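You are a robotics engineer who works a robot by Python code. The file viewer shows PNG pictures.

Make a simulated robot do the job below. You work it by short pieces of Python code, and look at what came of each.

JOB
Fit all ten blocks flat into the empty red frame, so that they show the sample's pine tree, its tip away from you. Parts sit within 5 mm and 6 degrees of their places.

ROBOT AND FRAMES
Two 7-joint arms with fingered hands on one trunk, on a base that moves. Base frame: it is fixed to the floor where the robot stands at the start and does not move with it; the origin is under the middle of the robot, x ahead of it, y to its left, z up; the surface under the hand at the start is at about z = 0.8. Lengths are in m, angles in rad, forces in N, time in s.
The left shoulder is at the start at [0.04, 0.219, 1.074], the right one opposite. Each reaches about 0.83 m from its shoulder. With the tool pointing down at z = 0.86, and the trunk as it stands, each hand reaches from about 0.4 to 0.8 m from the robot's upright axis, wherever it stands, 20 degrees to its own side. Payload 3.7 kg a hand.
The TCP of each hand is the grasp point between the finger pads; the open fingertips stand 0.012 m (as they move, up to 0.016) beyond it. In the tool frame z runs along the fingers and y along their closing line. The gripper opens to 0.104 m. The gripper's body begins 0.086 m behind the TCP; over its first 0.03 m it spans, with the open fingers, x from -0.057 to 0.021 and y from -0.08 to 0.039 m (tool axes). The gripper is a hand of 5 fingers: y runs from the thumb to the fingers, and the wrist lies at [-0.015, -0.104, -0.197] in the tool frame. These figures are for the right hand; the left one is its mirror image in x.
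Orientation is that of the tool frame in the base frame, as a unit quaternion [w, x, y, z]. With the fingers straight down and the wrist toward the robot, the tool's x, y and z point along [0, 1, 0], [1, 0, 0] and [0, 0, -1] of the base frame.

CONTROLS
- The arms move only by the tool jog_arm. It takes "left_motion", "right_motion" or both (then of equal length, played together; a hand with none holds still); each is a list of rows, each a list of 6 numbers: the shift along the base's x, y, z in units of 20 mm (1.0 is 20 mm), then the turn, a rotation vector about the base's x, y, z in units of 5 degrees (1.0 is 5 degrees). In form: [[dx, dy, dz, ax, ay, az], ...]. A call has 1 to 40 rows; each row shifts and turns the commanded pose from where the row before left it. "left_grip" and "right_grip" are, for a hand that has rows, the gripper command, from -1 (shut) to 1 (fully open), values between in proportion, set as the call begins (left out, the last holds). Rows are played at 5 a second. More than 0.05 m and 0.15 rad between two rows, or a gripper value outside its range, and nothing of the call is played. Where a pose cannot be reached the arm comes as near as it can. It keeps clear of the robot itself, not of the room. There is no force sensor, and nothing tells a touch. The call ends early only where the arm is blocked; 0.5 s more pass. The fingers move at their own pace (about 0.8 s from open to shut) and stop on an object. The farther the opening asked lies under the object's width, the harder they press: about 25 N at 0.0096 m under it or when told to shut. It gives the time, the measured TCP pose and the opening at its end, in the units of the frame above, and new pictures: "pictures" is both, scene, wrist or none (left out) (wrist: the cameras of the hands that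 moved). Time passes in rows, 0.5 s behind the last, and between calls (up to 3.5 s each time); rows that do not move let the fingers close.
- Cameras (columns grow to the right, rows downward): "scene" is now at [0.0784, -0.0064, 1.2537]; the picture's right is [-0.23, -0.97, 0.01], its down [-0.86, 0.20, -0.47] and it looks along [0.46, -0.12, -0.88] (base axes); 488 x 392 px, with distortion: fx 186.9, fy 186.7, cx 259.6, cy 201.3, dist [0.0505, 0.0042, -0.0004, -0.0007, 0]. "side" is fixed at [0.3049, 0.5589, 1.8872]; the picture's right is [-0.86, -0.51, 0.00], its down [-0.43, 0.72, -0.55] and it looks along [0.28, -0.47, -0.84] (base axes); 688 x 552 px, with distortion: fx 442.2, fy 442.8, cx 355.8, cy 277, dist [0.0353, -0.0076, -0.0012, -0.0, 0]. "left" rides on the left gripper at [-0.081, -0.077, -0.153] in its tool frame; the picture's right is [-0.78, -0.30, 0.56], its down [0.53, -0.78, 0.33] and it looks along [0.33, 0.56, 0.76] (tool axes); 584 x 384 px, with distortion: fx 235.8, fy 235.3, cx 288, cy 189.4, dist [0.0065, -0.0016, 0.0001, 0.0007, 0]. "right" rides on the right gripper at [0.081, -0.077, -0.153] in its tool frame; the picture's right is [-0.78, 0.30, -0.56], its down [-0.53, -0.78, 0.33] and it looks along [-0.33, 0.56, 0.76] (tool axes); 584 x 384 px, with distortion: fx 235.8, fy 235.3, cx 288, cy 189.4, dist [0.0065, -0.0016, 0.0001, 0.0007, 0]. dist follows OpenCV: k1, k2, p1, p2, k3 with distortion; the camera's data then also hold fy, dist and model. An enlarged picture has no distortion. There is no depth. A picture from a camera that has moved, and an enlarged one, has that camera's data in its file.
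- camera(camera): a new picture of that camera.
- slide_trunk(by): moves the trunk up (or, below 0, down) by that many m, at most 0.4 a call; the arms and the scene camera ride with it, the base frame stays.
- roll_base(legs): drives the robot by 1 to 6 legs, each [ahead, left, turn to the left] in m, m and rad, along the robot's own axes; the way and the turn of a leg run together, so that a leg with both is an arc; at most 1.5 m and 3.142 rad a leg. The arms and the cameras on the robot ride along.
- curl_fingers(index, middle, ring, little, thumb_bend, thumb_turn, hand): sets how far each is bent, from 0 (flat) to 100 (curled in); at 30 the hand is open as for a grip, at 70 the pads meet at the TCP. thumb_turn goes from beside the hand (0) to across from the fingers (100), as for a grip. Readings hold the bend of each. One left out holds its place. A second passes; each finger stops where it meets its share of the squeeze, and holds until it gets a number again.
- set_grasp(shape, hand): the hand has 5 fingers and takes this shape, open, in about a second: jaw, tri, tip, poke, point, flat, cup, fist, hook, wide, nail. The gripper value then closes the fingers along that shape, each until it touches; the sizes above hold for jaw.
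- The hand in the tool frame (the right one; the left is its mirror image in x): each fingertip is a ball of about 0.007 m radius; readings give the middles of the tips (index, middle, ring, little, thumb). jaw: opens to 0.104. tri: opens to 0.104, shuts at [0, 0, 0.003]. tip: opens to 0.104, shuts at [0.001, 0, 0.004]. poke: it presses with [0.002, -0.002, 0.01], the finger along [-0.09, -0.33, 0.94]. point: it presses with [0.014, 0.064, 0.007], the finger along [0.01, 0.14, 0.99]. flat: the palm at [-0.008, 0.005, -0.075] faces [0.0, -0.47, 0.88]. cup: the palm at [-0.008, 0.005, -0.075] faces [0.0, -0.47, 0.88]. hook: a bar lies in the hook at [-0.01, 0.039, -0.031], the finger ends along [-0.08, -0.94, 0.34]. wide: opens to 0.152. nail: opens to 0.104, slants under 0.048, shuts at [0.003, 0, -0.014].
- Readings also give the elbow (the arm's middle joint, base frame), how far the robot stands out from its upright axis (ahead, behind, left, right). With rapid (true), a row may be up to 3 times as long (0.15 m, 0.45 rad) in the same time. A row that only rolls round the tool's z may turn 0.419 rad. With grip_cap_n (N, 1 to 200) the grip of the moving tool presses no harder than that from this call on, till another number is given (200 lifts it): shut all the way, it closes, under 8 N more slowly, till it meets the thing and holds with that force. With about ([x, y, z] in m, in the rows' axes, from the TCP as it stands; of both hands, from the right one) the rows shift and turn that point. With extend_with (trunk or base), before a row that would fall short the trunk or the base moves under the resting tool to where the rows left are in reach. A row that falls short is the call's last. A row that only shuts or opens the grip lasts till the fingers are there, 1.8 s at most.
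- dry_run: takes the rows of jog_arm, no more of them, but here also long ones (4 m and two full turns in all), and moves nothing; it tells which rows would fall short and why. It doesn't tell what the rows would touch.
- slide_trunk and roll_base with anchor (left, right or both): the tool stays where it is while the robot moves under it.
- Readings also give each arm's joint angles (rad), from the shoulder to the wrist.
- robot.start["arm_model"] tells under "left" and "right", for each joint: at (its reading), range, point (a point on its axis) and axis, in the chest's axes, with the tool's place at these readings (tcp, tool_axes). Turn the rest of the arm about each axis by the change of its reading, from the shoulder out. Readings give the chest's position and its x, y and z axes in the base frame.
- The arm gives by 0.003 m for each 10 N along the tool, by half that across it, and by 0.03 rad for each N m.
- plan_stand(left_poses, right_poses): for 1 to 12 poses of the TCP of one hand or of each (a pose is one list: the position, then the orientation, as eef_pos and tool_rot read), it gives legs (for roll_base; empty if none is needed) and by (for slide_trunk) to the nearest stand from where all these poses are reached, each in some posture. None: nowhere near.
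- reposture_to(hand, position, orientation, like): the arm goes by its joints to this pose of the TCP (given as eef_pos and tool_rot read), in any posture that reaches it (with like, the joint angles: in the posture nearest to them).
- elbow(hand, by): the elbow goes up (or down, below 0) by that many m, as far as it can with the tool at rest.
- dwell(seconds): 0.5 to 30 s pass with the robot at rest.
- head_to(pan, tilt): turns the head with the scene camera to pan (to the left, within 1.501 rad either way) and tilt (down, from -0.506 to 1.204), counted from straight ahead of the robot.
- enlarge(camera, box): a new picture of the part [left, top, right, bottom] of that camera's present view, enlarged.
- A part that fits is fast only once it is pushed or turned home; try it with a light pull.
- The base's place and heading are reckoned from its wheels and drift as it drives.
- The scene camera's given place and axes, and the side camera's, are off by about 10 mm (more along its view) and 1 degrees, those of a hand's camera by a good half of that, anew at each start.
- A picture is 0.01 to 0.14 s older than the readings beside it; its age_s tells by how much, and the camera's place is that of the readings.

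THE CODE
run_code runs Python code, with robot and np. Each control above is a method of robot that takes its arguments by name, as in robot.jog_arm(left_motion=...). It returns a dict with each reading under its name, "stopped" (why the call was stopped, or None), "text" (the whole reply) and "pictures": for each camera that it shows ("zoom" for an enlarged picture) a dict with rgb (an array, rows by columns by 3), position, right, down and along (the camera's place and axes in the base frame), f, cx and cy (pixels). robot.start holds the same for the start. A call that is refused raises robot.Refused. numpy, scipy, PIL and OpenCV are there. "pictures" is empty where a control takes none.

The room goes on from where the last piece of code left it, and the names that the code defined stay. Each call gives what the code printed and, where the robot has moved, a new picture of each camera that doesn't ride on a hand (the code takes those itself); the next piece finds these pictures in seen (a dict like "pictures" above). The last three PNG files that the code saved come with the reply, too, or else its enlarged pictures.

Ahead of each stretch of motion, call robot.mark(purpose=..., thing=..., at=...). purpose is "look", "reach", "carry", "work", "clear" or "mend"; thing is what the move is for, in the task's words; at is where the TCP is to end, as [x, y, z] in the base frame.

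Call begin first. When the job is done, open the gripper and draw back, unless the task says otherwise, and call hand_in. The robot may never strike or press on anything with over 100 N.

Request:
begin()

```text
The code runs in /workdir/runs/start0.
t: 0.0
left_eef_pos: [0.5122, 0.075, 1.0554]
left_tool_rot: [0.0, 0.707, 0.708, 0.001]
left_grip_width: 0.1035
left_shape: jaw
left_bend: [30.0, 30.0, 30.0, 30.0, 30.0, 97.0]
left_fingertips: [[-0.0056, 0.0579, 0.0027], [0.0111, 0.059, 0.0039], [0.0278, 0.0598, 0.0], [0.0429, 0.0569, -0.0188], [-0.0003, -0.0587, 0.0023]]
left_joint angles: [1.868, 0.461, -1.386, 1.674, -1.876, 1.634, -1.969]
left_elbow: [0.3192, 0.3432, 1.1633]
right_eef_pos: [0.4014, -0.3777, 1.0576]
right_tool_rot: [0.001, 0.707, 0.707, 0.0]
right_grip_width: 0.1038
right_shape: jaw
right_bend: [30.0, 30.0, 30.0, 30.0, 30.0, 97.0]
right_fingertips: [[0.0063, 0.0585, 0.0029], [-0.0114, 0.0585, 0.0036], [-0.0288, 0.059, -0.0008], [-0.0431, 0.0562, -0.0186], [-0.0006, -0.0593, 0.0018]]
right_joint angles: [0.122, 1.89, 0.26, 1.983, 1.728, -1.21, 0.511]
right_elbow: [0.0472, -0.5157, 1.1842]
trunk travel left (down, up): [-0.311, 0.161]
robot x, y, heading: [-0.0019, -0.0024, -0.001]
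stands out: [0.587, 0.399, 0.42, 0.583]
chest position: [-0.0083, 0.0082, 1.0745]
chest axes: [[1.0, 0.0001, 0.0084], [0.0, 1.0, -0.0082], [-0.0084, 0.0082, 0.9999]]
head pan, tilt: [-0.236, 1.087]
at 0 s; pictures: scene, side
```

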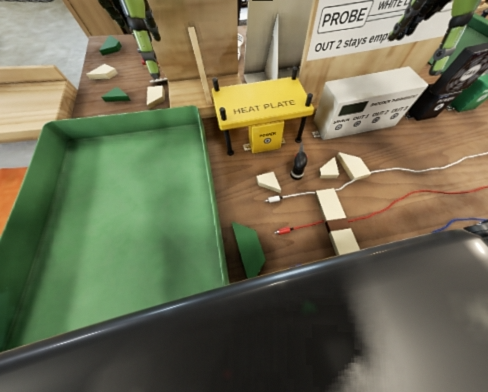

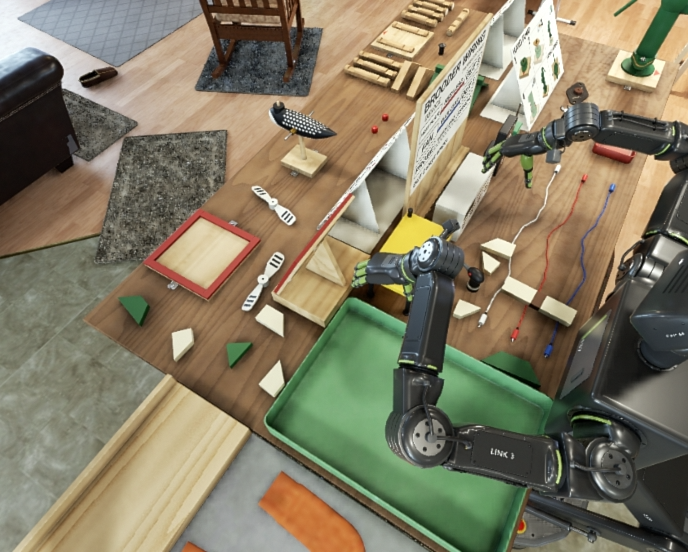

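```python
print(robot.start.keys())
print(robot.start['arm_model'])
from PIL import Image
def save(p,name,scale=1):
    im=Image.fromarray(np.asarray(p['rgb']).astype(np.uint8))
    if scale!=1: im=im.resize((int(im.width*scale),int(im.height*scale)),Image.LANCZOS)
    im.save(name)
r=robot.enlarge(camera='side',box=[90,170,390,410]); 
print({k:v for k,v in r['pictures']['zoom'].items() if k!='rgb'}, r['pictures']['zoom']['rgb'].shape)
save(r['pictures']['zoom'],'a.png')
r=robot.enlarge(camera='side',box=[420,210,620,410]); save(r['pictures']['zoom'],'b.png')
r=robot.enlarge(camera='scene',box=[60,0,300,160]); save(r['pictures']['zoom'],'c.png')
```

```text
dict_keys(['stopped', 'text', 't', 'left_eef_pos', 'left_tool_rot', 'left_grip_width', 'left_shape', 'left_bend', 'left_fingertips', 'left_joint angles', 'left_elbow', 'right_eef_pos', 'right_tool_rot', 'right_grip_width', 'right_shape', 'right_bend', 'right_fingertips', 'right_joint angles', 'right_elbow', 'trunk travel left (down, up)', 'robot x, y, heading', 'stands out', 'chest position', 'chest axes', 'head pan, tilt', 'pictures', 'arm_model'])
{'left': {'at': [1.8668, 0.46112, -1.38632, 1.67395, -1.87536, 1.6338, -1.96925], 'range': [[-1.15192, 2.96706], [-0.40143, 2.56563], [-2.56563, 2.56563], [0.03491, 2.51327], [-2.86234, 2.86234], [-2.00713, 2.00713], [-3.00197, 3.00197]], 'point': [[0.0491, 0.1418, 0.0002], [0.0491, 0.2104, 0.0007], [0.1308, 0.2525, 0.0252], [0.3288, 0.3331, 0.0883], [0.3726, 0.2536, 0.1188], [0.4278, 0.0697, 0.1715], [0.4602, 0.0704, 0.1271]], 'axis': [[-0.0001, -1.0, -0.0082], [-0.2836, -0.0078, 0.9589], [-0.8588, -0.4428, -0.2576], [0.3571, -0.1568, -0.9208], [-0.2769, 0.9237, -0.2647], [0.7439, 0.3804, 0.5494], [-0.5896, -0.0135, 0.8076]], 'slides': [False, False, False, False, False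, False, False], 'tcp': [0.5292, 0.0579, -0.0275], 'tool_axes': [[-0.0013, 0.9999, 0.0157], [0.9999, 0.0016, -0.0152], [-0.0153, 0.0157, -0.9998]]}, 'right': {'at': [0.12287, 1.88984, 0.2604, 1.98357, 1.7284, -1.20969, 0.51121], 'range': [[-1.15192, 2.96706], [-0.40143, 2.56563], [-2.56563, 2.56563], [0.03491, 2.51327], [-2.86234, 2.86234], [-2.00713, 2.00713], [-3.00197, 3.00197]], 'point': [[0.049, -0.1594, -0.0023], [0.049, -0.2279, -0.0029], [0.0456, -0.3185, 0.026], [0.0563, -0.5283, 0.1006], [0.1445, -0.5027, 0.1279], [0.3173, -0.4125, 0.1682], [0.3498, -0.4119, 0.1238]], 'axis': [[-0.0001, -1.0, -0.0082], [-0.9935, 0.001, -0.1141], [-0.0359, -0.952, 0.3039], [-0.3604, 0.2959, 0.8846], [0.8682, 0.4532, 0.2021], [0.3934, -0.8769, 0.2761], [0.5896, 0.0102, -0.8076]], 'slides': [False, False, False, False, False, False, False], 'tcp': [0.4188, -0.3949, -0.0304], 'tool_axes': [[0.002, 0.9999, 0.014], [0.9999, -0.0017, -0.0153], [-0.0152, 0.0141, -0.9998]]}}
{'position': array([0.3049, 0.5589, 1.8872]), 'right': array([-0.8605, -0.5095,  0.    ]), 'down': array([-0.4269,  0.7211, -0.5457]), 'along': array([ 0.278 , -0.4696, -0.838 ]), 'f': 1013.6, 'cx': 605.9, 'cy': 244.0, 'age_s': 0.023} (548, 688, 3)
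at 0 s; pictures: a.png, b.png, c.png
```

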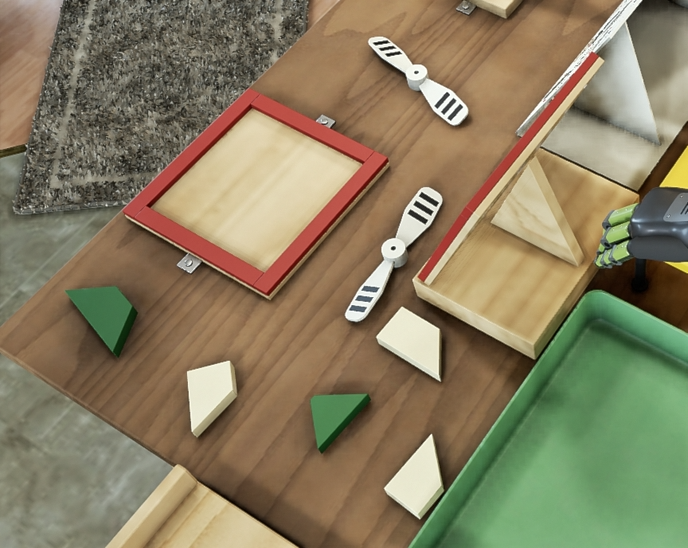

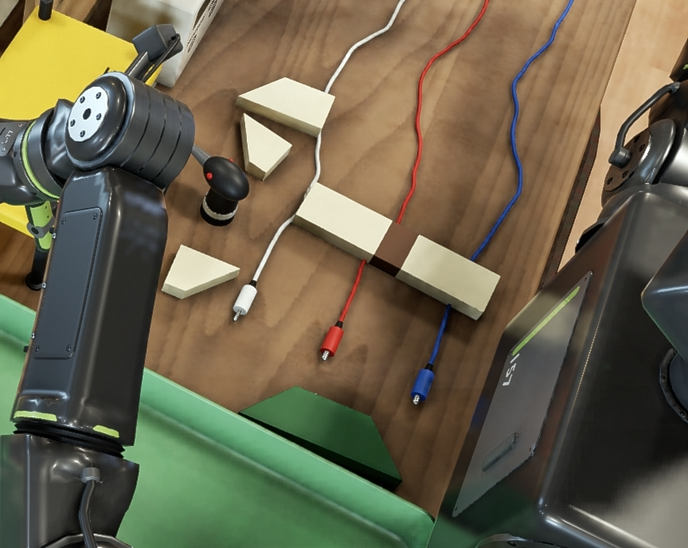

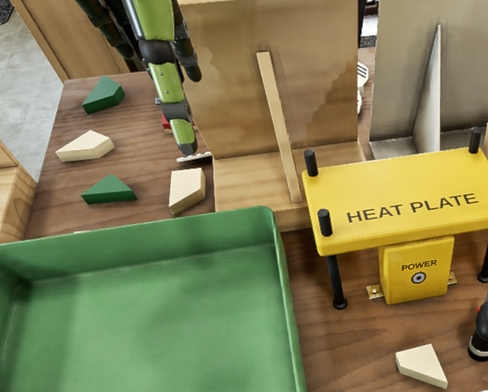

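```python
import cv2
def ray(p,u,v):
    u=np.asarray(u,float);v=np.asarray(v,float)
    fx=p.get('f',p.get('fx')); fy=p.get('fy',fx)
    if p.get('dist') is not None:
        K=np.array([[fx,0,p['cx']],[0,fy,p['cy']],[0,0,1]])
        q=cv2.undistortPoints(np.array([[[u,v]]],float),K,np.array(p['dist'],float))[0,0]
    else: q=np.array([(u-p['cx'])/fx,(v-p['cy'])/fy])
    return np.array(p['along'])+q[0]*np.array(p['right'])+q[1]*np.array(p['down'])
def bp(p,u,v,z):
    d=ray(p,u,v); o=np.array(p['position']); return o+d*(z-o[2])/d[2]
def proj(p,X):
    X=np.atleast_2d(np.array(X,float))-np.array(p['position'])
    c=np.stack([X@np.array(p['right']),X@np.array(p['down']),X@np.array(p['along'])],1)
    fx=p.get('f',p.get('fx')); fy=p.get('fy',fx)
    K=np.array([[fx,0,p['cx']],[0,fy,p['cy']],[0,0,1]])
    d=np.array(p['dist'],float) if p.get('dist') is not None else np.zeros(5)
    return cv2.projectPoints(c,np.zeros(3),np.zeros(3),K,d)[0][:,0]
S=robot.start['pictures']['side']; C=robot.start['pictures']['scene']
print({k:v for k,v in S.items() if k!='rgb'});print({k:v for k,v in C.items() if k!='rgb'})
for n,(u,v) in dict(tableFL=(84,318),frameA=(144,262),frameB=(200,209),frameC=(260,239),frameD=(208,298),g1=(135,308),c1=(182,343),g2=(238,352),c2=(271,319),c3=(273,380),standFL=(272,292),standNL=(323,325),trayFL=(265,420),trayFR=(350,297),bar=(538,300),gbig=(515,365),tableFar=(330,110),tableNear=(560,390),tableNear2=(605,215),bench=(170,375),bench2=(250,430),farend=(640,50)).items():
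    print(n,bp(S,u,v,0.8).round(3))
r=robot.enlarge(camera='side',box=[300,0,688,310]); save(r['pictures']['zoom'],'a.png')
r=robot.enlarge(camera='side',box=[0,0,388,310]); save(r['pictures']['zoom'],'b.png')
r=robot.enlarge(camera='side',box=[0,280,340,552]); save(r['pictures']['zoom'],'c.png')
```

```text
{'position': array([0.3049, 0.5589, 1.8872]), 'right': array([-0.8605, -0.5095,  0.    ]), 'down': array([-0.4269,  0.7211, -0.5457]), 'along': array([ 0.278 , -0.4696, -0.838 ]), 'f': 442.2, 'cx': 355.8, 'cy': 277.0, 'fy': 442.8, 'dist': array([ 0.0353, -0.0076, -0.0012, -0.    ,  0.    ]), 'model': 'radial', 'age_s': 0.023}
{'position': array([ 0.0784, -0.0064,  1.2537]), 'right': array([-0.2342, -0.9722,  0.006 ]), 'down': array([-0.8569,  0.2035, -0.4736]), 'along': array([ 0.4592, -0.116 , -0.8807]), 'f': 186.9, 'cx': 259.6, 'cy': 201.3, 'fy': 186.7, 'dist': array([ 0.0505,  0.0042, -0.0004, -0.0007,  0.    ]), 'model': 'radial', 'age_s': 0.017}
tableFL [1.237 0.444 0.8  ]
frameA [1.235 0.225 0.8  ]
frameB [ 1.234 -0.019  0.8  ]
frameC [ 0.993 -0.02   0.8  ]
frameD [0.99  0.224 0.8  ]
g1 [1.142 0.352 0.8  ]
c1 [0.957 0.366 0.8  ]
g2 [0.813 0.311 0.8  ]
c2 [0.797 0.188 0.8  ]
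c3 [0.688 0.326 0.8  ]
standFL [0.846 0.116 0.8  ]
standNL [0.663 0.13  0.8  ]
trayFL [0.644 0.416 0.8  ]
trayFR [0.645 0.017 0.8  ]
bar [ 0.184 -0.245  0.8  ]
gbig [ 0.173 -0.026  0.8  ]
tableFar [ 1.142 -0.66   0.8  ]
tableNear [ 0.055 -0.02   0.8  ]
tableNear2 [ 0.102 -0.657  0.8  ]
bench [0.921 0.447 0.8  ]
bench2 [0.661 0.453 0.8  ]
farend [ 0.209 -1.66   0.8  ]
at 0 s; pictures: a.png, b.png, c.png
```

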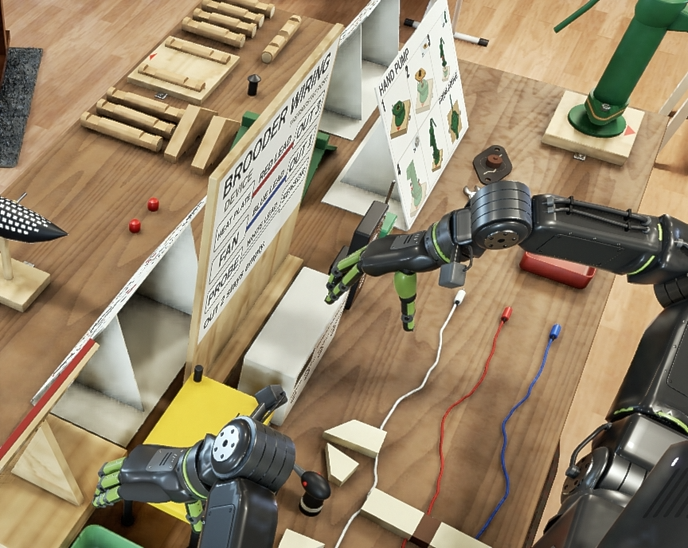

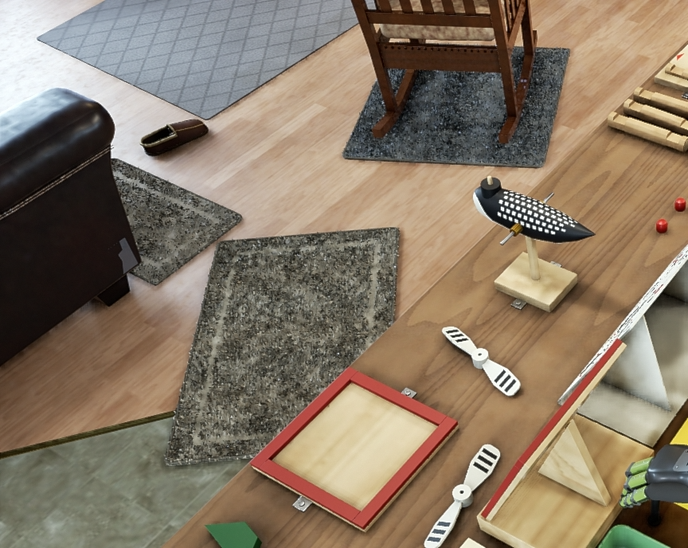

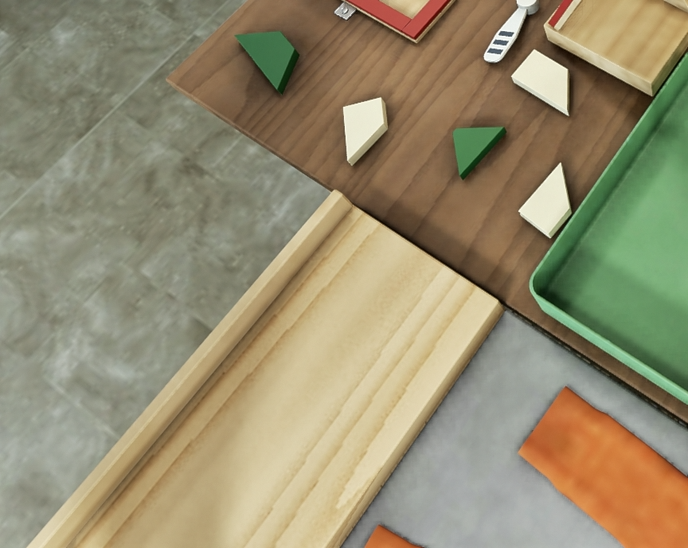

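```python
L=robot.camera(camera='left')['pictures']['left']; R=robot.camera(camera='right')['pictures']['right']
save(L,'a.png',1.5); save(R,'b.png',1.5); save(C,'c.png',2)
print({k:v for k,v in L.items() if k!='rgb'});print({k:v for k,v in R.items() if k!='rgb'})
L0,R0,C0,S0=L,R,C,S
```

```text
{'position': array([ 0.4338, -0.0074,  1.2084]), 'right': array([-0.2915, -0.7771, -0.5578]), 'down': array([-0.7774,  0.5322, -0.3352]), 'along': array([ 0.5574,  0.3359, -0.7593]), 'f': 235.8, 'cx': 288.0, 'cy': 189.4, 'fy': 235.3, 'dist': array([ 0.0065, -0.0016,  0.0001,  0.0007,  0.    ]), 'model': 'radial', 'age_s': 0.043}
{'position': array([ 0.3254, -0.296 ,  1.2114]), 'right': array([ 0.2939, -0.7754,  0.5589]), 'down': array([-0.7776, -0.534 , -0.332 ]), 'along': array([ 0.5558, -0.337 , -0.7599]), 'f': 235.8, 'cx': 288.0, 'cy': 189.4, 'fy': 235.3, 'dist': array([ 0.0065, -0.0016,  0.0001,  0.0007,  0.    ]), 'model': 'radial', 'age_s': 0.032}
at 0 s; pictures: a.png, b.png, c.png
```

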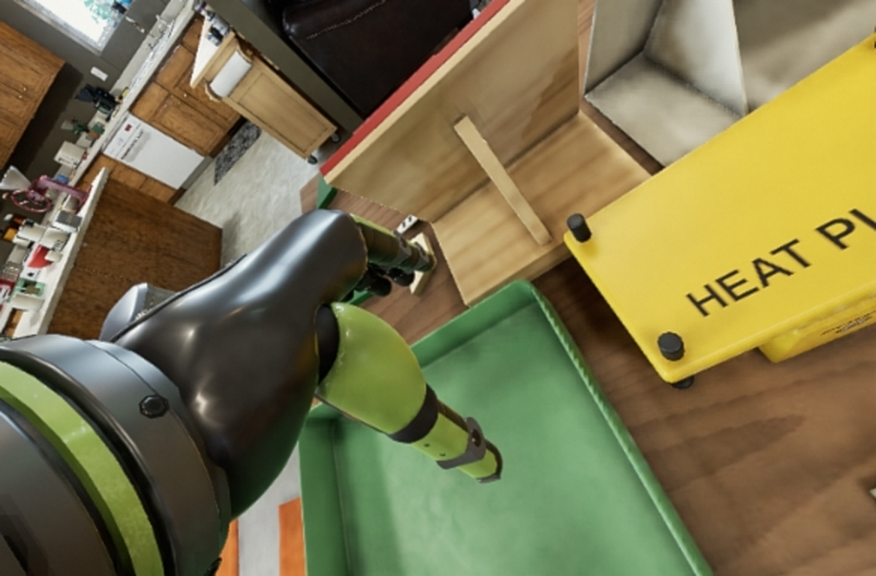

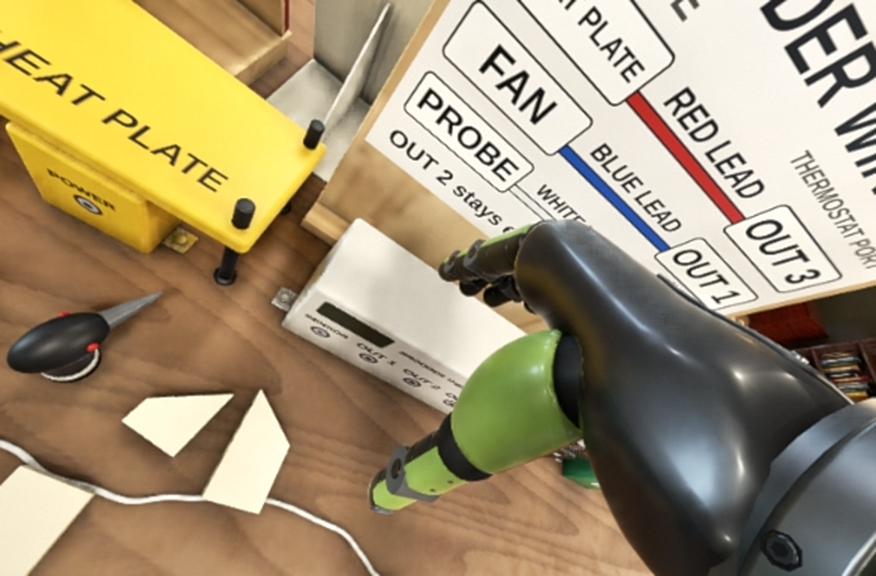

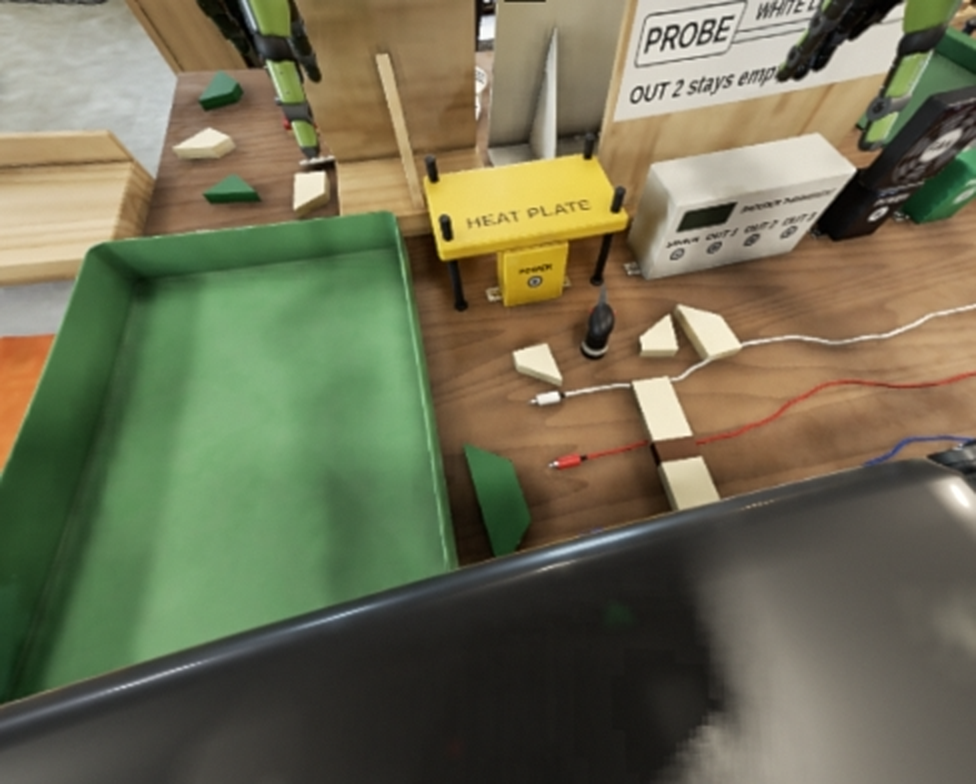

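```python
robot.mark(purpose='look',thing='the way round the table to the red frame',at=[0.512,0.075,1.055])
r=robot.head_to(pan=1.45,tilt=0.55); HL=r['pictures']['scene']; save(HL,'a.png',2)
print({k:v for k,v in HL.items() if k!='rgb'})
```

```text
{'position': array([0.0215, 0.1126, 1.3   ]), 'right': array([ 0.9925, -0.1217,  0.0094]), 'down': array([-0.0565, -0.5266, -0.8482]), 'along': array([ 0.1082,  0.8414, -0.5295]), 'f': 186.9, 'cx': 259.6, 'cy': 201.3, 'fy': 186.7, 'dist': array([ 0.0505,  0.0042, -0.0004, -0.0007,  0.    ]), 'model': 'radial', 'age_s': 0.046}
at 2 s; pictures: scene, side, a.png
```

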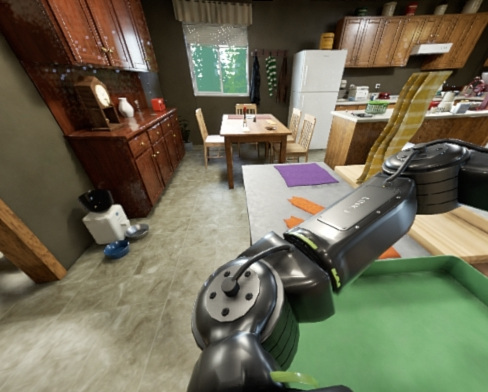

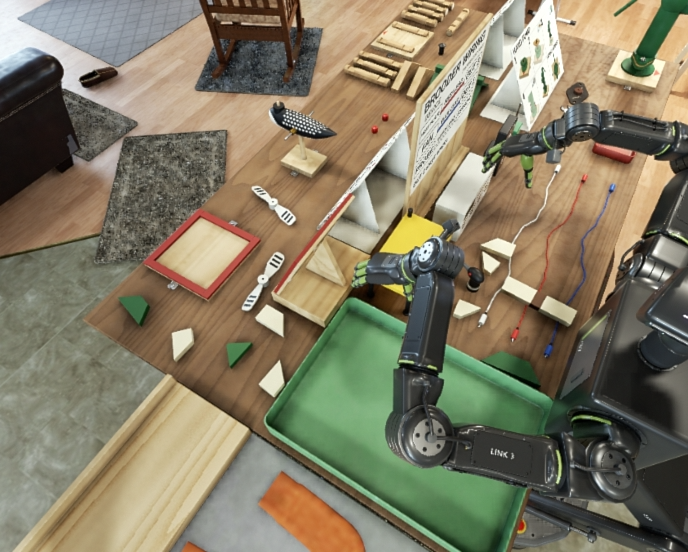

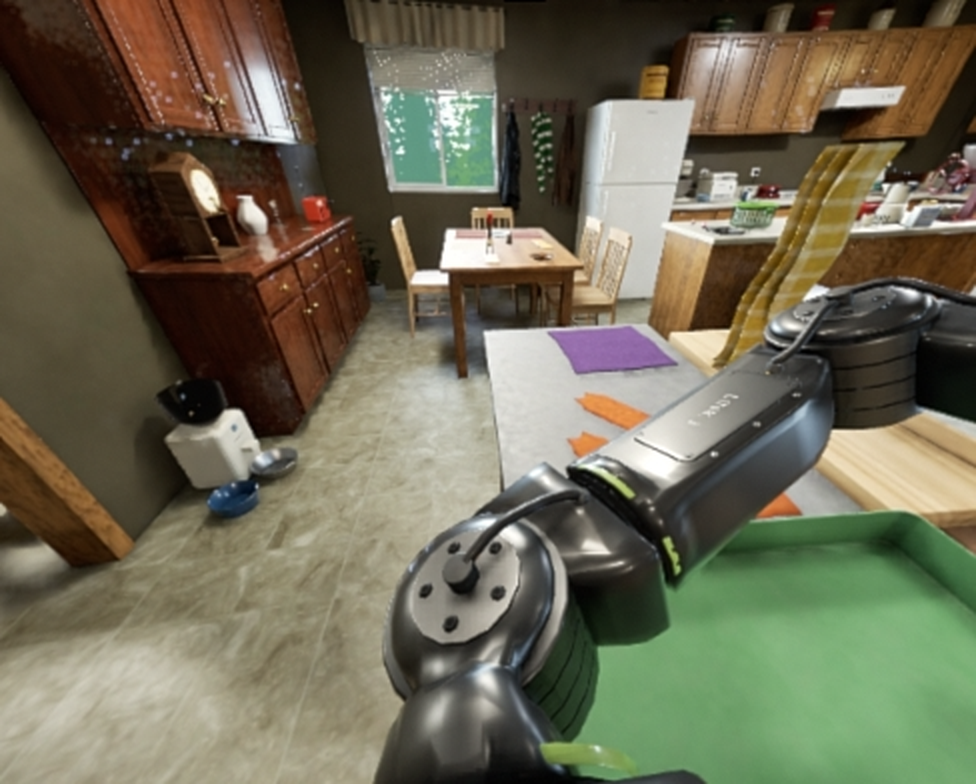

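```python
for n,(u,v,z) in dict(t2NL=(242,165,.8),t2FL=(323,162,.8),t2edge=(251,245,.8),board=(335,166,.83),dinleg=(231,188,0),side1=(147,217,0),bowl=(118,257,0),bowl2=(146,232,0),post=(66,278,0),post2=(37,283,0),counter=(330,168,0),fridge=(322,148,0),chair=(206,168,0),chair2=(305,165,0)).items():
    print(n,bp(HL,u,v,z).round(2))
z=robot.enlarge(camera='scene',box=[200,40,488,270])['pictures']['zoom']; save(z,'b.png',2); HLz=z
r=robot.head_to(pan=-1.45,tilt=0.55); HR=r['pictures']['scene']; save(HR,'a.png',2)
```

```text
t2NL [0.06 1.42 0.8 ]
t2FL [0.67 1.42 0.8 ]
t2edge [0.06 0.61 0.8 ]
board [0.68 1.25 0.83]
dinleg [-0.09  2.59  0.  ]
side1 [-1.02  1.98  0.  ]
bowl [-1.04  1.41 -0.  ]
bowl2 [-0.93  1.72  0.  ]
post [-1.3   1.25  0.  ]
post2 [-1.46  1.23  0.  ]
counter [1.71 3.19 0.  ]
fridge [2.07 4.42 0.  ]
chair [-0.54  3.41  0.  ]
chair2 [1.31 3.38 0.  ]
at 5 s; pictures: scene, side, b.png, a.png
```

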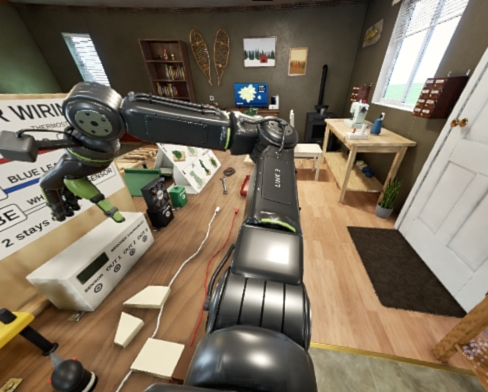

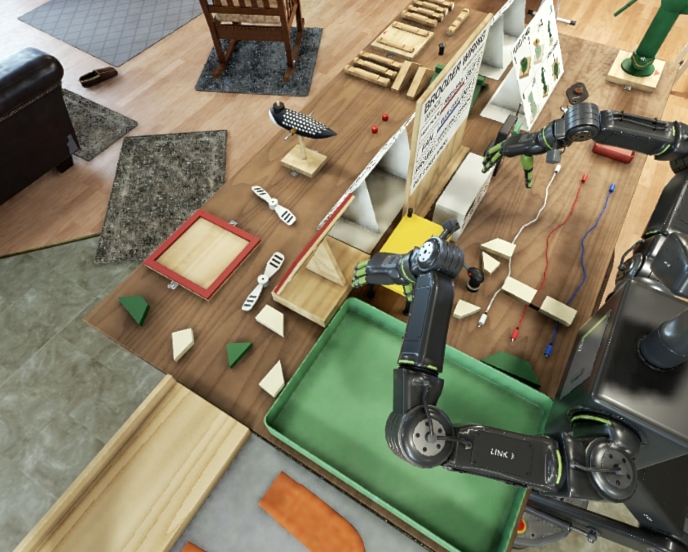

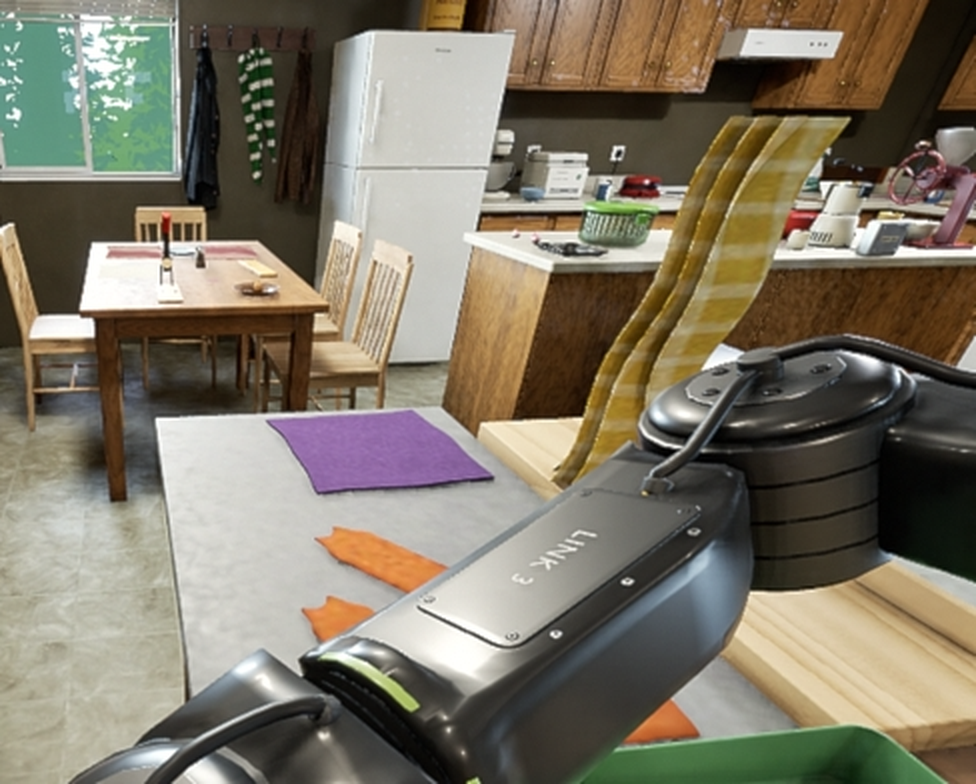

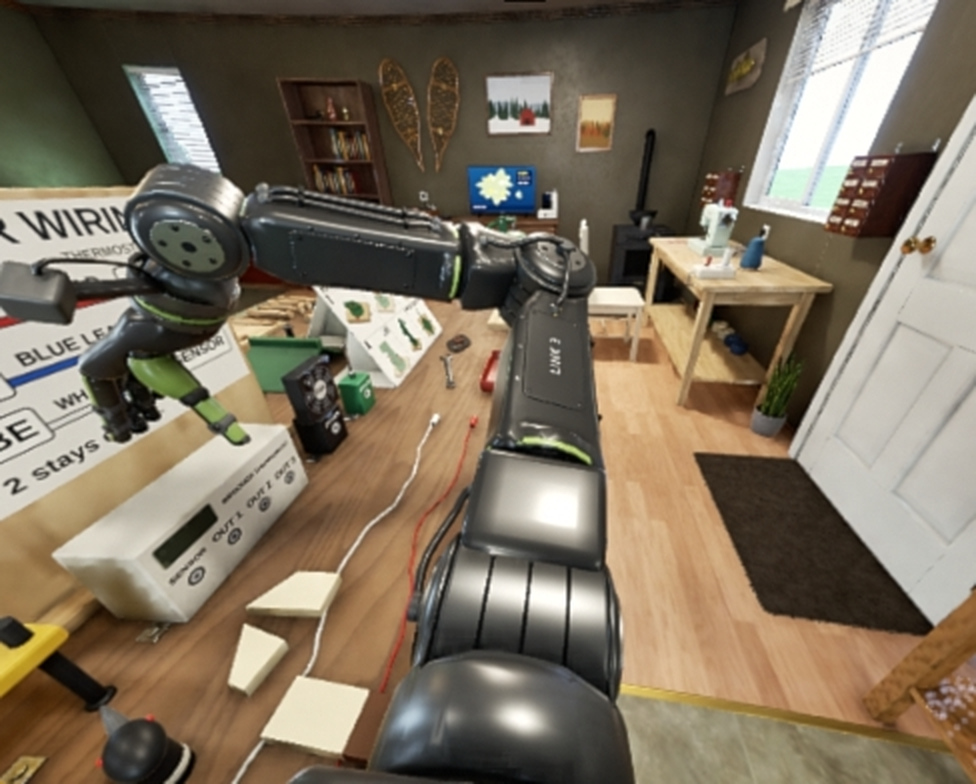

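```python
def zoom(cam,c,half,asp=None):
    W,H={'side':(688,552),'scene':(488,392),'left':(584,384),'right':(584,384)}[cam]
    hw=half; hh=half*H/W
    cx=min(max(c[0],hw),W-hw); cy=min(max(c[1],hh),H-hh)
    box=[int(round(cx-hw)),int(round(cy-hh)),int(round(cx+hw)),int(round(cy+hh))]
    return robot.enlarge(camera=cam,box=box)['pictures']['zoom']
def grid(p,name,scale=1.5,step=50,pts=None,polys=None):
    im=cv2.resize(np.ascontiguousarray(p['rgb']).astype(np.uint8),None,fx=scale,fy=scale,interpolation=cv2.INTER_CUBIC)
    H,W=p['rgb'].shape[:2]
    if step:
        for u in range(0,W,step):
            cv2.line(im,(int(u*scale),0),(int(u*scale),8),(255,255,0),1); cv2.putText(im,str(u),(int(u*scale)+2,20),0,0.4,(255,255,0),1)
        for v in range(0,H,step):
            cv2.line(im,(0,int(v*scale)),(8,int(v*scale)),(255,255,0),1); cv2.putText(im,str(v),(10,int(v*scale)+4),0,0.4,(255,255,0),1)
    if polys is not None:
        for P in polys:
            q=((proj(p,P)+0.5)*scale-0.5)
            cv2.polylines(im,[np.round(q*16).astype(np.int32)],True,(255,0,255),1,cv2.LINE_AA,4)
    if pts is not None:
        for q in ((proj(p,pts)+0.5)*scale-0.5):
            cv2.circle(im,(int(round(q[0])),int(round(q[1]))),3,(0,255,255),1,cv2.LINE_AA)
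    Image.fromarray(im).save(name)
Z1=zoom('side',(203,254),64); Z2=zoom('side',(160,330),58); Z3=zoom('side',(255,350),62)
grid(Z1,'a.png',1);grid(Z2,'b.png',1);grid(Z3,'c.png',1)
print(Z1['rgb'].shape,Z2['rgb'].shape)
```

```text
(548, 688, 3) (548, 688, 3)
at 5 s; pictures: a.png, b.png, c.png
```

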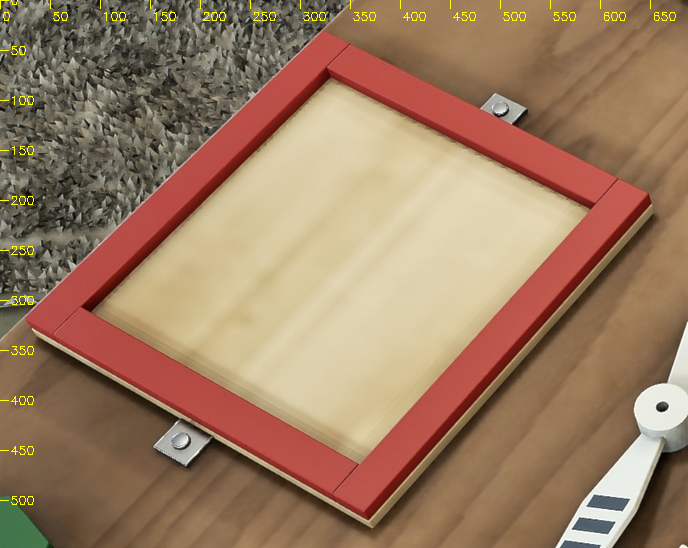

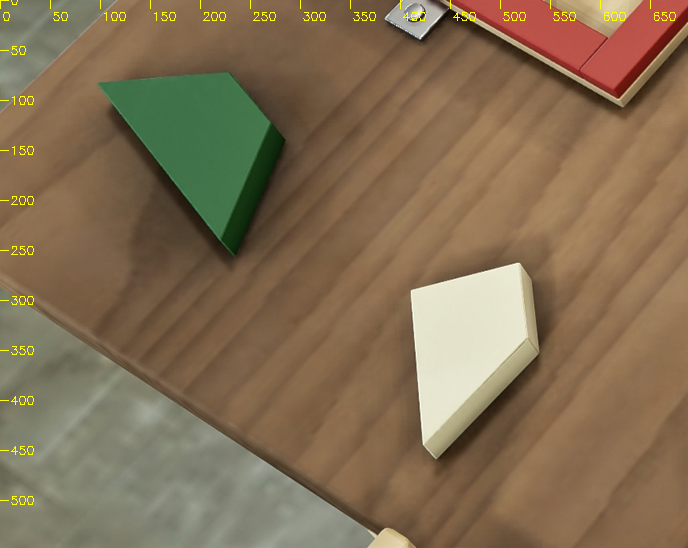

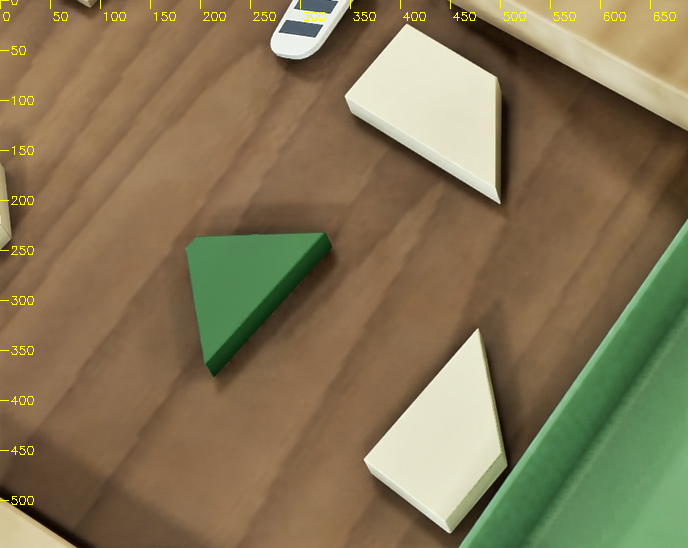

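```python
Z4=zoom('side',(490,280),57); Z5=zoom('side',(535,305),57); Z6=zoom('side',(515,360),57)
grid(Z4,'a.png',1);grid(Z5,'b.png',1);grid(Z6,'c.png',1)
```

```text
at 5 s; pictures: a.png, b.png, c.png
```

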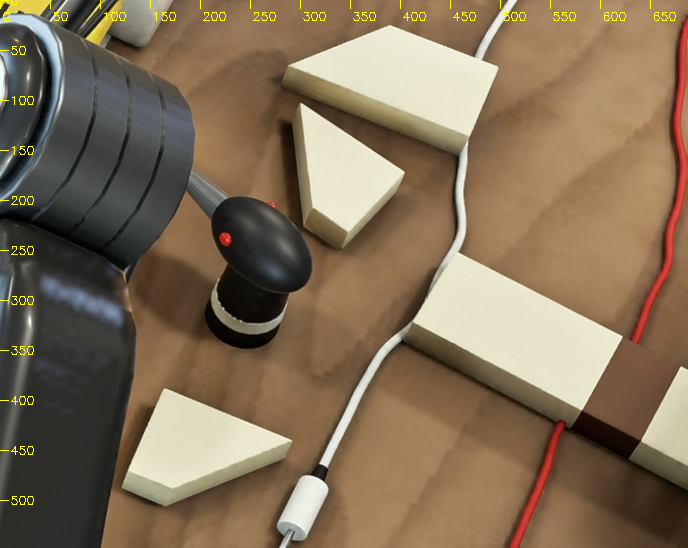

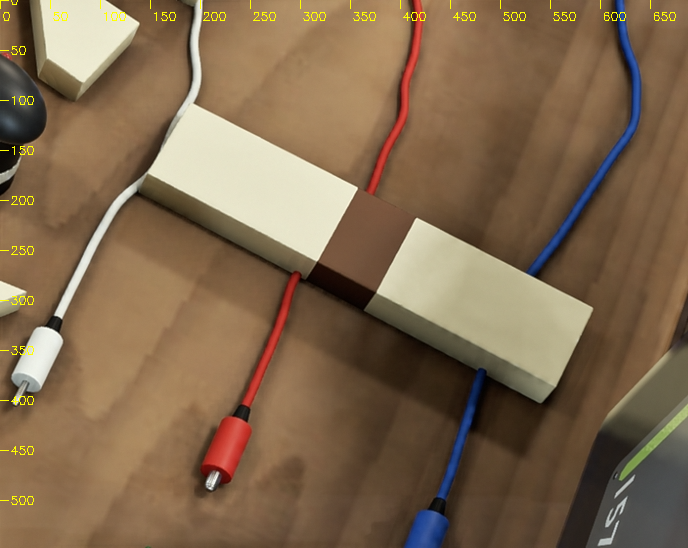

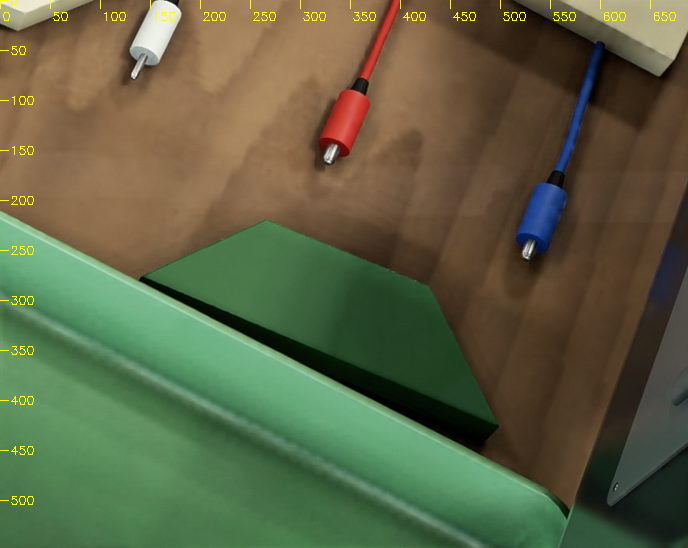

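```python
px=dict(
 frame_in=(Z1,[(80.5,307.5),(329,67.5),(596,203),(358.5,464.5)]),
 frame_out=(Z1,[(26,321),(326,32),(650,194),(369,515)]),
 gM=(Z2,[(98.5,82.5),(222,238),(272,123),(231,71.5)]),
 c1=(Z2,[(411,290),(423,444),(528,337),(519.5,263)]),
 gT=(Z3,[(185.5,247),(204,360),(325,233),(195,237.5)]),
 c2=(Z3,[(405,24.5),(345,95.5),(495,184),(497,77)]),
 c3=(Z3,[(478,328),(364,459),(445,516),(502,451)]),
 n1=(Z4,[(163.5,388.5),(126,472),(167,488),(292,440)]),
 n2=(Z4,[(300,102.5),(310,207),(346,231),(405,172.5)]),
 n3=(Z4,[(389,25.5),(288,66),(469,137),(498,67)]),
 bar=(Z5,[(195,103),(146,173),(555,385),(592,308)]),
 gB=(Z6,[(266,220),(143,275),(499,426),(428,284)]))
for k,(p,pts) in px.items():
    P=np.array([bp(p,u,v,0.82) for u,v in pts])
    e=np.roll(P,-1,0)-P
    print(k,'c',P.mean(0)[:2].round(3),'sides',(np.linalg.norm(e,axis=1)*1000).round(1),'dirs',np.degrees(np.arctan2(e[:,1],e[:,0])).round(1))
def tri(obs):
    A=np.zeros((3,3));b=np.zeros(3)
    for p,u,v in obs:
        d=ray(p,u,v);d/=np.linalg.norm(d);M=np.eye(3)-np.outer(d,d);A+=M;b+=M@np.array(p['position'])
    X=np.linalg.solve(A,b)
    res=[np.linalg.norm(np.cross(X-np.array(p['position']),ray(p,u,v)/np.linalg.norm(ray(p,u,v)))) for p,u,v in obs]
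    return X,np.array(res)
def vert(p,top,bot,zb=0.8):
    B=bp(p,*bot,zb); d=ray(p,*top); o=np.array(p['position'])
    t=((B[:2]-o[:2])@d[:2])/(d[:2]@d[:2]); return (o+t*d)[2]-zb
print('thick',vert(Z5,(555,385),(543,403)),vert(Z5,(378,294),(365,311)),vert(Z4,(346,231),(342,250)),vert(Z2,(222,238),(234,256)),vert(Z3,(204,360),(213,376)))
print('frame h',vert(Z1,(369,515),(372,527)),vert(Z1,(329,67.5),(331.5,78)))
Rz=zoom('right',(110,290),110); grid(Rz,'a.png',1.5)
Hz=zoom('scene',(150,330),75); grid(Hz,'b.png',1.5)
```

```text
frame_in c [1.099 0.112] sides [201.  197.3 200.9 198.4] dirs [-9.030e+01 -1.799e+02  9.000e+01  1.000e-01]
frame_out c [1.097 0.112] sides [243.  239.7 242.3 242.6] dirs [ -90.  -179.8   90.7    0.3]
gM c [1.131 0.347] sides [115.8  61.2  39.   61.9] dirs [164.9 -66.4 -15.9  36.3]
c1 c [0.95  0.362] sides [77.7 62.5 38.6 48.5] dirs [137.1 -94.3 -42.4  46.9]
gT c [0.818 0.314] sides [59.5 80.  61.8  6.2] dirs [137.9 -96.1  32.8  83.3]
c2 c [0.789 0.189] sides [47.5 92.1 58.7 57.4] dirs [ 88.6 179.1 -55.2  -0.8]
c3 c [0.679 0.328] sides [77.9 47.3 37.7 61.6] dirs [ 84.7 176.9 -96.6 -43.9]
n1 c [ 0.351 -0.099] sides [49.7 19.6 65.8 62.2] dirs [  93.3 -174.4 -127.     4.4]
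n2 c [ 0.346 -0.277] sides [63.5 20.8 49.1 62.1] dirs [ 116.1  167.9 -104.5  -12.9]
n3 c [ 0.339 -0.356] sides [61.4 94.2 49.2 57.1] dirs [  55.6 -177.3  -87.2    2.9]
bar c [ 0.185 -0.234] sides [ 50.1 198.9  48.  196.3] dirs [ 82.9 176.3 -94.1  -4.3]
gB c [ 0.181 -0.014] sides [ 62.7 153.   64.7  70.6] dirs [  54.5 -175.2  -44.9    5.9]
thick 0.016246191218841854 0.0166729466634421 0.015423185471619139 0.016521203732969836 0.019288783607715576
frame h 0.011007669439053513 0.008858113509634391
at 5 s; pictures: a.png, b.png
```

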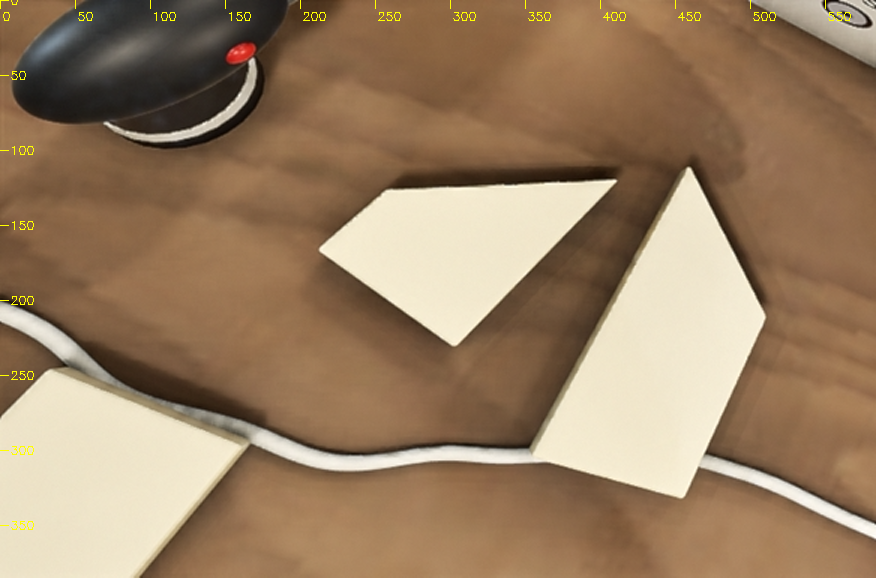

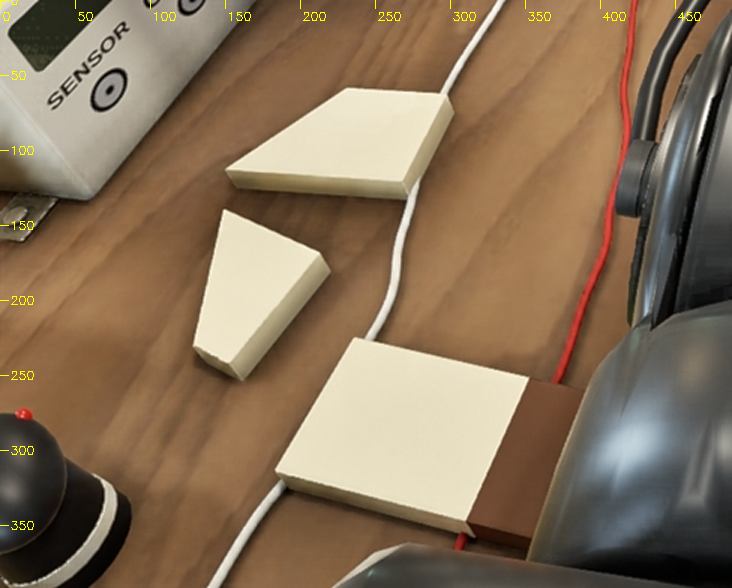

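```python
corr={
'n2a':[(Z4,300,102.5),(Rz,411,120),(Hz,148.5,139)],
'n2b':[(Z4,310,207),(Rz,257,126.5),(Hz,129,230)],
'n2c':[(Z4,346,231),(Rz,212.5,166),(Hz,154,243)],
'n2d':[(Z4,405,172.5),(Rz,303.5,231),(Hz,214,169)],
'n3a':[(Z4,389,25.5),(Rz,510.5,211),(Hz,231,58.5)],
'n3b':[(Z4,288,66),(Rz,459.5,111),(Hz,150.5,114)],
'n3c':[(Z4,469,137),(Rz,356,304),(Hz,268.5,121)],
'n3d':[(Z4,498,67),(Rz,455.5,332),(Hz,297,62)],
'bar_a':[(Z5,195,103),(Rz,163,297),(Hz,235.5,225)],
'bar_b':[(Z5,146,173),(Rz,33,246),(Hz,183.5,313)],
}
for k,o in corr.items():
    X,res=tri(o); print(k,X.round(4),(res*1000).round(1),'| side+right',tri(o[:2])[0].round(4),'| right+head',tri(o[1:])[0].round(4),'| s+h',tri([o[0],o[2]])[0].round(4))
```

```text
n2a [ 0.3803 -0.3135  0.8278] [7.3 8.  8. ] | side+right [ 0.379  -0.3198  0.808 ] | right+head [ 0.3748 -0.3131  0.8442] | s+h [ 0.3822 -0.3084  0.8319]
n2b [ 0.3523 -0.2579  0.825 ] [6.6 7.7 7.7] | side+right [ 0.3499 -0.261   0.81  ] | right+head [ 0.3479 -0.2593  0.8399] | s+h [ 0.355  -0.2543  0.8276]
n2c [ 0.3317 -0.2536  0.8243] [6.1 7.5 7. ] | side+right [ 0.329  -0.2563  0.8108] | right+head [ 0.3281 -0.255   0.8379] | s+h [ 0.3347 -0.2505  0.826 ]
n2d [ 0.3202 -0.3002  0.827 ] [7.1 7.5 7.3] | side+right [ 0.3171 -0.3051  0.8097] | right+head [ 0.3173 -0.3006  0.841 ] | s+h [ 0.3224 -0.2958  0.8298]
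n3a [ 0.359  -0.3805  0.8313] [8.2 7.9 7.2] | side+right [ 0.3578 -0.3921  0.8054] | right+head [ 0.3541 -0.3782  0.8477] | s+h [ 0.361  -0.3754  0.8341]
n3b [ 0.394  -0.3323  0.8268] [6.9 7.9 7.6] | side+right [ 0.3934 -0.3397  0.8064] | right+head [ 0.3879 -0.3311  0.843 ] | s+h [ 0.3957 -0.3269  0.8309]
n3c [ 0.3008 -0.3366  0.8283] [7.8 7.3 7. ] | side+right [ 0.2971 -0.3436  0.8084] | right+head [ 0.2986 -0.3363  0.8423] | s+h [ 0.3027 -0.3319  0.8309]
n3d [ 0.3028 -0.3825  0.8331] [8.7 7.4 6.8] | side+right [ 0.2993 -0.3935  0.8083] | right+head [ 0.3004 -0.3811  0.8476] | s+h [ 0.3048 -0.3778  0.8351]
bar_a [ 0.2825 -0.2689  0.8275] [7.2 6.9 7.7] | side+right [ 0.2781 -0.2727  0.8117] | right+head [ 0.2819 -0.2705  0.8396] | s+h [ 0.2837 -0.2633  0.8324]
bar_b [ 0.2869 -0.2211  0.8245] [6.7 7.4 7.5] | side+right [ 0.283  -0.2226  0.812 ] | right+head [ 0.2848 -0.2236  0.8379] | s+h [ 0.2899 -0.2183  0.8256]
at 5 s; pictures: none, as the robot has not moved
```

```python
from scipy.spatial.transform import Rotation as Rot
from scipy.optimize import least_squares
AM=robot.start['arm_model']
def q2R(q): return Rot.from_quat([q[1],q[2],q[3],q[0]]).as_matrix()
def R2q(R):
    q=Rot.from_matrix(R).as_quat(); return [float(q[3]),float(q[0]),float(q[1]),float(q[2])]
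def rv2R(v): return cv2.Rodrigues(np.asarray(v,float))[0]
def R2rv(R): return Rot.from_matrix(R).as_rotvec()
def Rz_(a): return np.array([[np.cos(a),-np.sin(a),0],[np.sin(a),np.cos(a),0],[0,0,1]])
def fk(h,q,full=False):
    m=AM[h]; R=np.eye(3); t=np.zeros(3); pts=[];axs=[]
    for i in range(7):
        p=np.array(m['point'][i]); a=np.array(m['axis'][i]); a=a/np.linalg.norm(a)
        pts.append(R@p+t); axs.append(R@a)
        Ri=rv2R(a*(q[i]-m['at'][i]))
        t=R@(p-Ri@p)+t; R=R@Ri
    P=R@np.array(m['tcp'])+t; T=R@np.array(m['tool_axes']).T
    return (P,T,np.array(pts),np.array(axs)) if full else (P,T)
st=robot.start
for h in ('left','right'):
    P,T=fk(h,st[h+'_joint angles']); Cx=np.array(st['chest axes']).T
    print(h,np.array(st['chest position'])+Cx@P, st[h+'_eef_pos'], R2rv(q2R(st[h+'_tool_rot'])@(Cx@T).T))
    P,T,pts,axs=fk(h,np.zeros(7),True); print(pts.round(3),axs.round(2),P.round(3),T.round(2))
print(r['text'])
z=zoom('side',(600,400),120); grid(z,'a.png',1.3); Zrob=z
z=zoom('side',(510,155),57); grid(z,'b.png',1.3); Zrh=z
z=zoom('side',(385,275),57); grid(z,'c.png',1.3); Zlh=z
```

```text
left [0.52122768 0.06590426 1.05170199] [0.5122, 0.075, 1.0554] [-0.00602718 -0.00641041 -0.00034865]
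[[ 0.049  0.142  0.   ]
 [ 0.049  0.21   0.001]
 [ 0.048  0.211 -0.094]
 [ 0.066  0.213 -0.316]
 [ 0.046  0.214 -0.41 ]
 [ 0.044  0.215 -0.609]
 [ 0.043  0.216 -0.664]] [[-0.   -1.   -0.01]
 [ 1.    0.   -0.01]
 [ 0.01 -0.01  1.  ]
 [-0.   -1.   -0.01]
 [ 0.01 -0.01  1.  ]
 [-0.   -1.   -0.01]
 [ 0.01 -0.01  1.  ]] [ 0.007  0.202 -0.829] [[ 0.    0.79 -0.61]
 [ 1.    0.01  0.01]
 [ 0.01 -0.61 -0.79]]
right [ 0.41077328 -0.38723683  1.05049265] [0.4014, -0.3777, 1.0576] [-0.00674863 -0.0094196   0.00245881]
[[ 0.049 -0.159 -0.002]
 [ 0.049 -0.228 -0.003]
 [ 0.048 -0.227 -0.098]
 [ 0.066 -0.225 -0.32 ]
 [ 0.046 -0.225 -0.414]
 [ 0.044 -0.223 -0.613]
 [ 0.044 -0.222 -0.668]] [[-0.   -1.   -0.01]
 [-1.   -0.    0.01]
 [-0.01  0.01 -1.  ]
 [-0.   -1.   -0.01]
 [-0.01  0.01 -1.  ]
 [-0.   -1.   -0.01]
 [-0.01  0.01 -1.  ]] [ 0.007 -0.206 -0.833] [[ 0.    0.79 -0.61]
 [ 1.    0.    0.01]
 [ 0.01 -0.61 -0.79]]
t: 5.0
left_eef_pos: [0.5123, 0.0749, 1.0553]
left_tool_rot: [0.001, 0.707, 0.708, 0.001]
left_grip_width: 0.1035
left_shape: jaw
left_bend: [30.0, 30.0, 30.0, 30.0, 30.0, 97.0]
left_fingertips: [[-0.0056, 0.0579, 0.0027], [0.0111, 0.059, 0.0039], [0.0278, 0.0598, 0.0], [0.0429, 0.0569, -0.0188], [-0.0003, -0.0587, 0.0023]]
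left_joint angles: [1.866, 0.463, -1.386, 1.676, -1.876, 1.632, -1.969]
left_elbow: [0.3201, 0.3419, 1.1621]
right_eef_pos: [0.4013, -0.3782, 1.0576]
right_tool_rot: [0.003, 0.707, 0.707, 0.0]
right_grip_width: 0.1038
right_shape: jaw
right_bend: [30.0, 30.0, 30.0, 30.0, 30.0, 97.0]
right_fingertips: [[0.0063, 0.0585, 0.0029], [-0.0114, 0.0585, 0.0036], [-0.0288, 0.059, -0.0008], [-0.0431, 0.0562, -0.0186], [-0.0006, -0.0593, 0.0018]]
right_joint angles: [0.126, 1.888, 0.258, 1.984, 1.726, -1.211, 0.511]
right_elbow: [0.0444, -0.5209, 1.1763]
trunk travel left (down, up): [-0.311, 0.161]
robot x, y, heading: [-0.0019, -0.0024, -0.001]
stands out: [0.588, 0.399, 0.42, 0.584]
chest position: [-0.0083, 0.0081, 1.0745]
chest axes: [[1.0, 0.0001, 0.0085], [0.0, 1.0, -0.0081], [-0.0085, 0.0081, 0.9999]]
head pan, tilt: [-1.449, 0.552]
at 5 s; pictures: a.png, b.png, c.png
```

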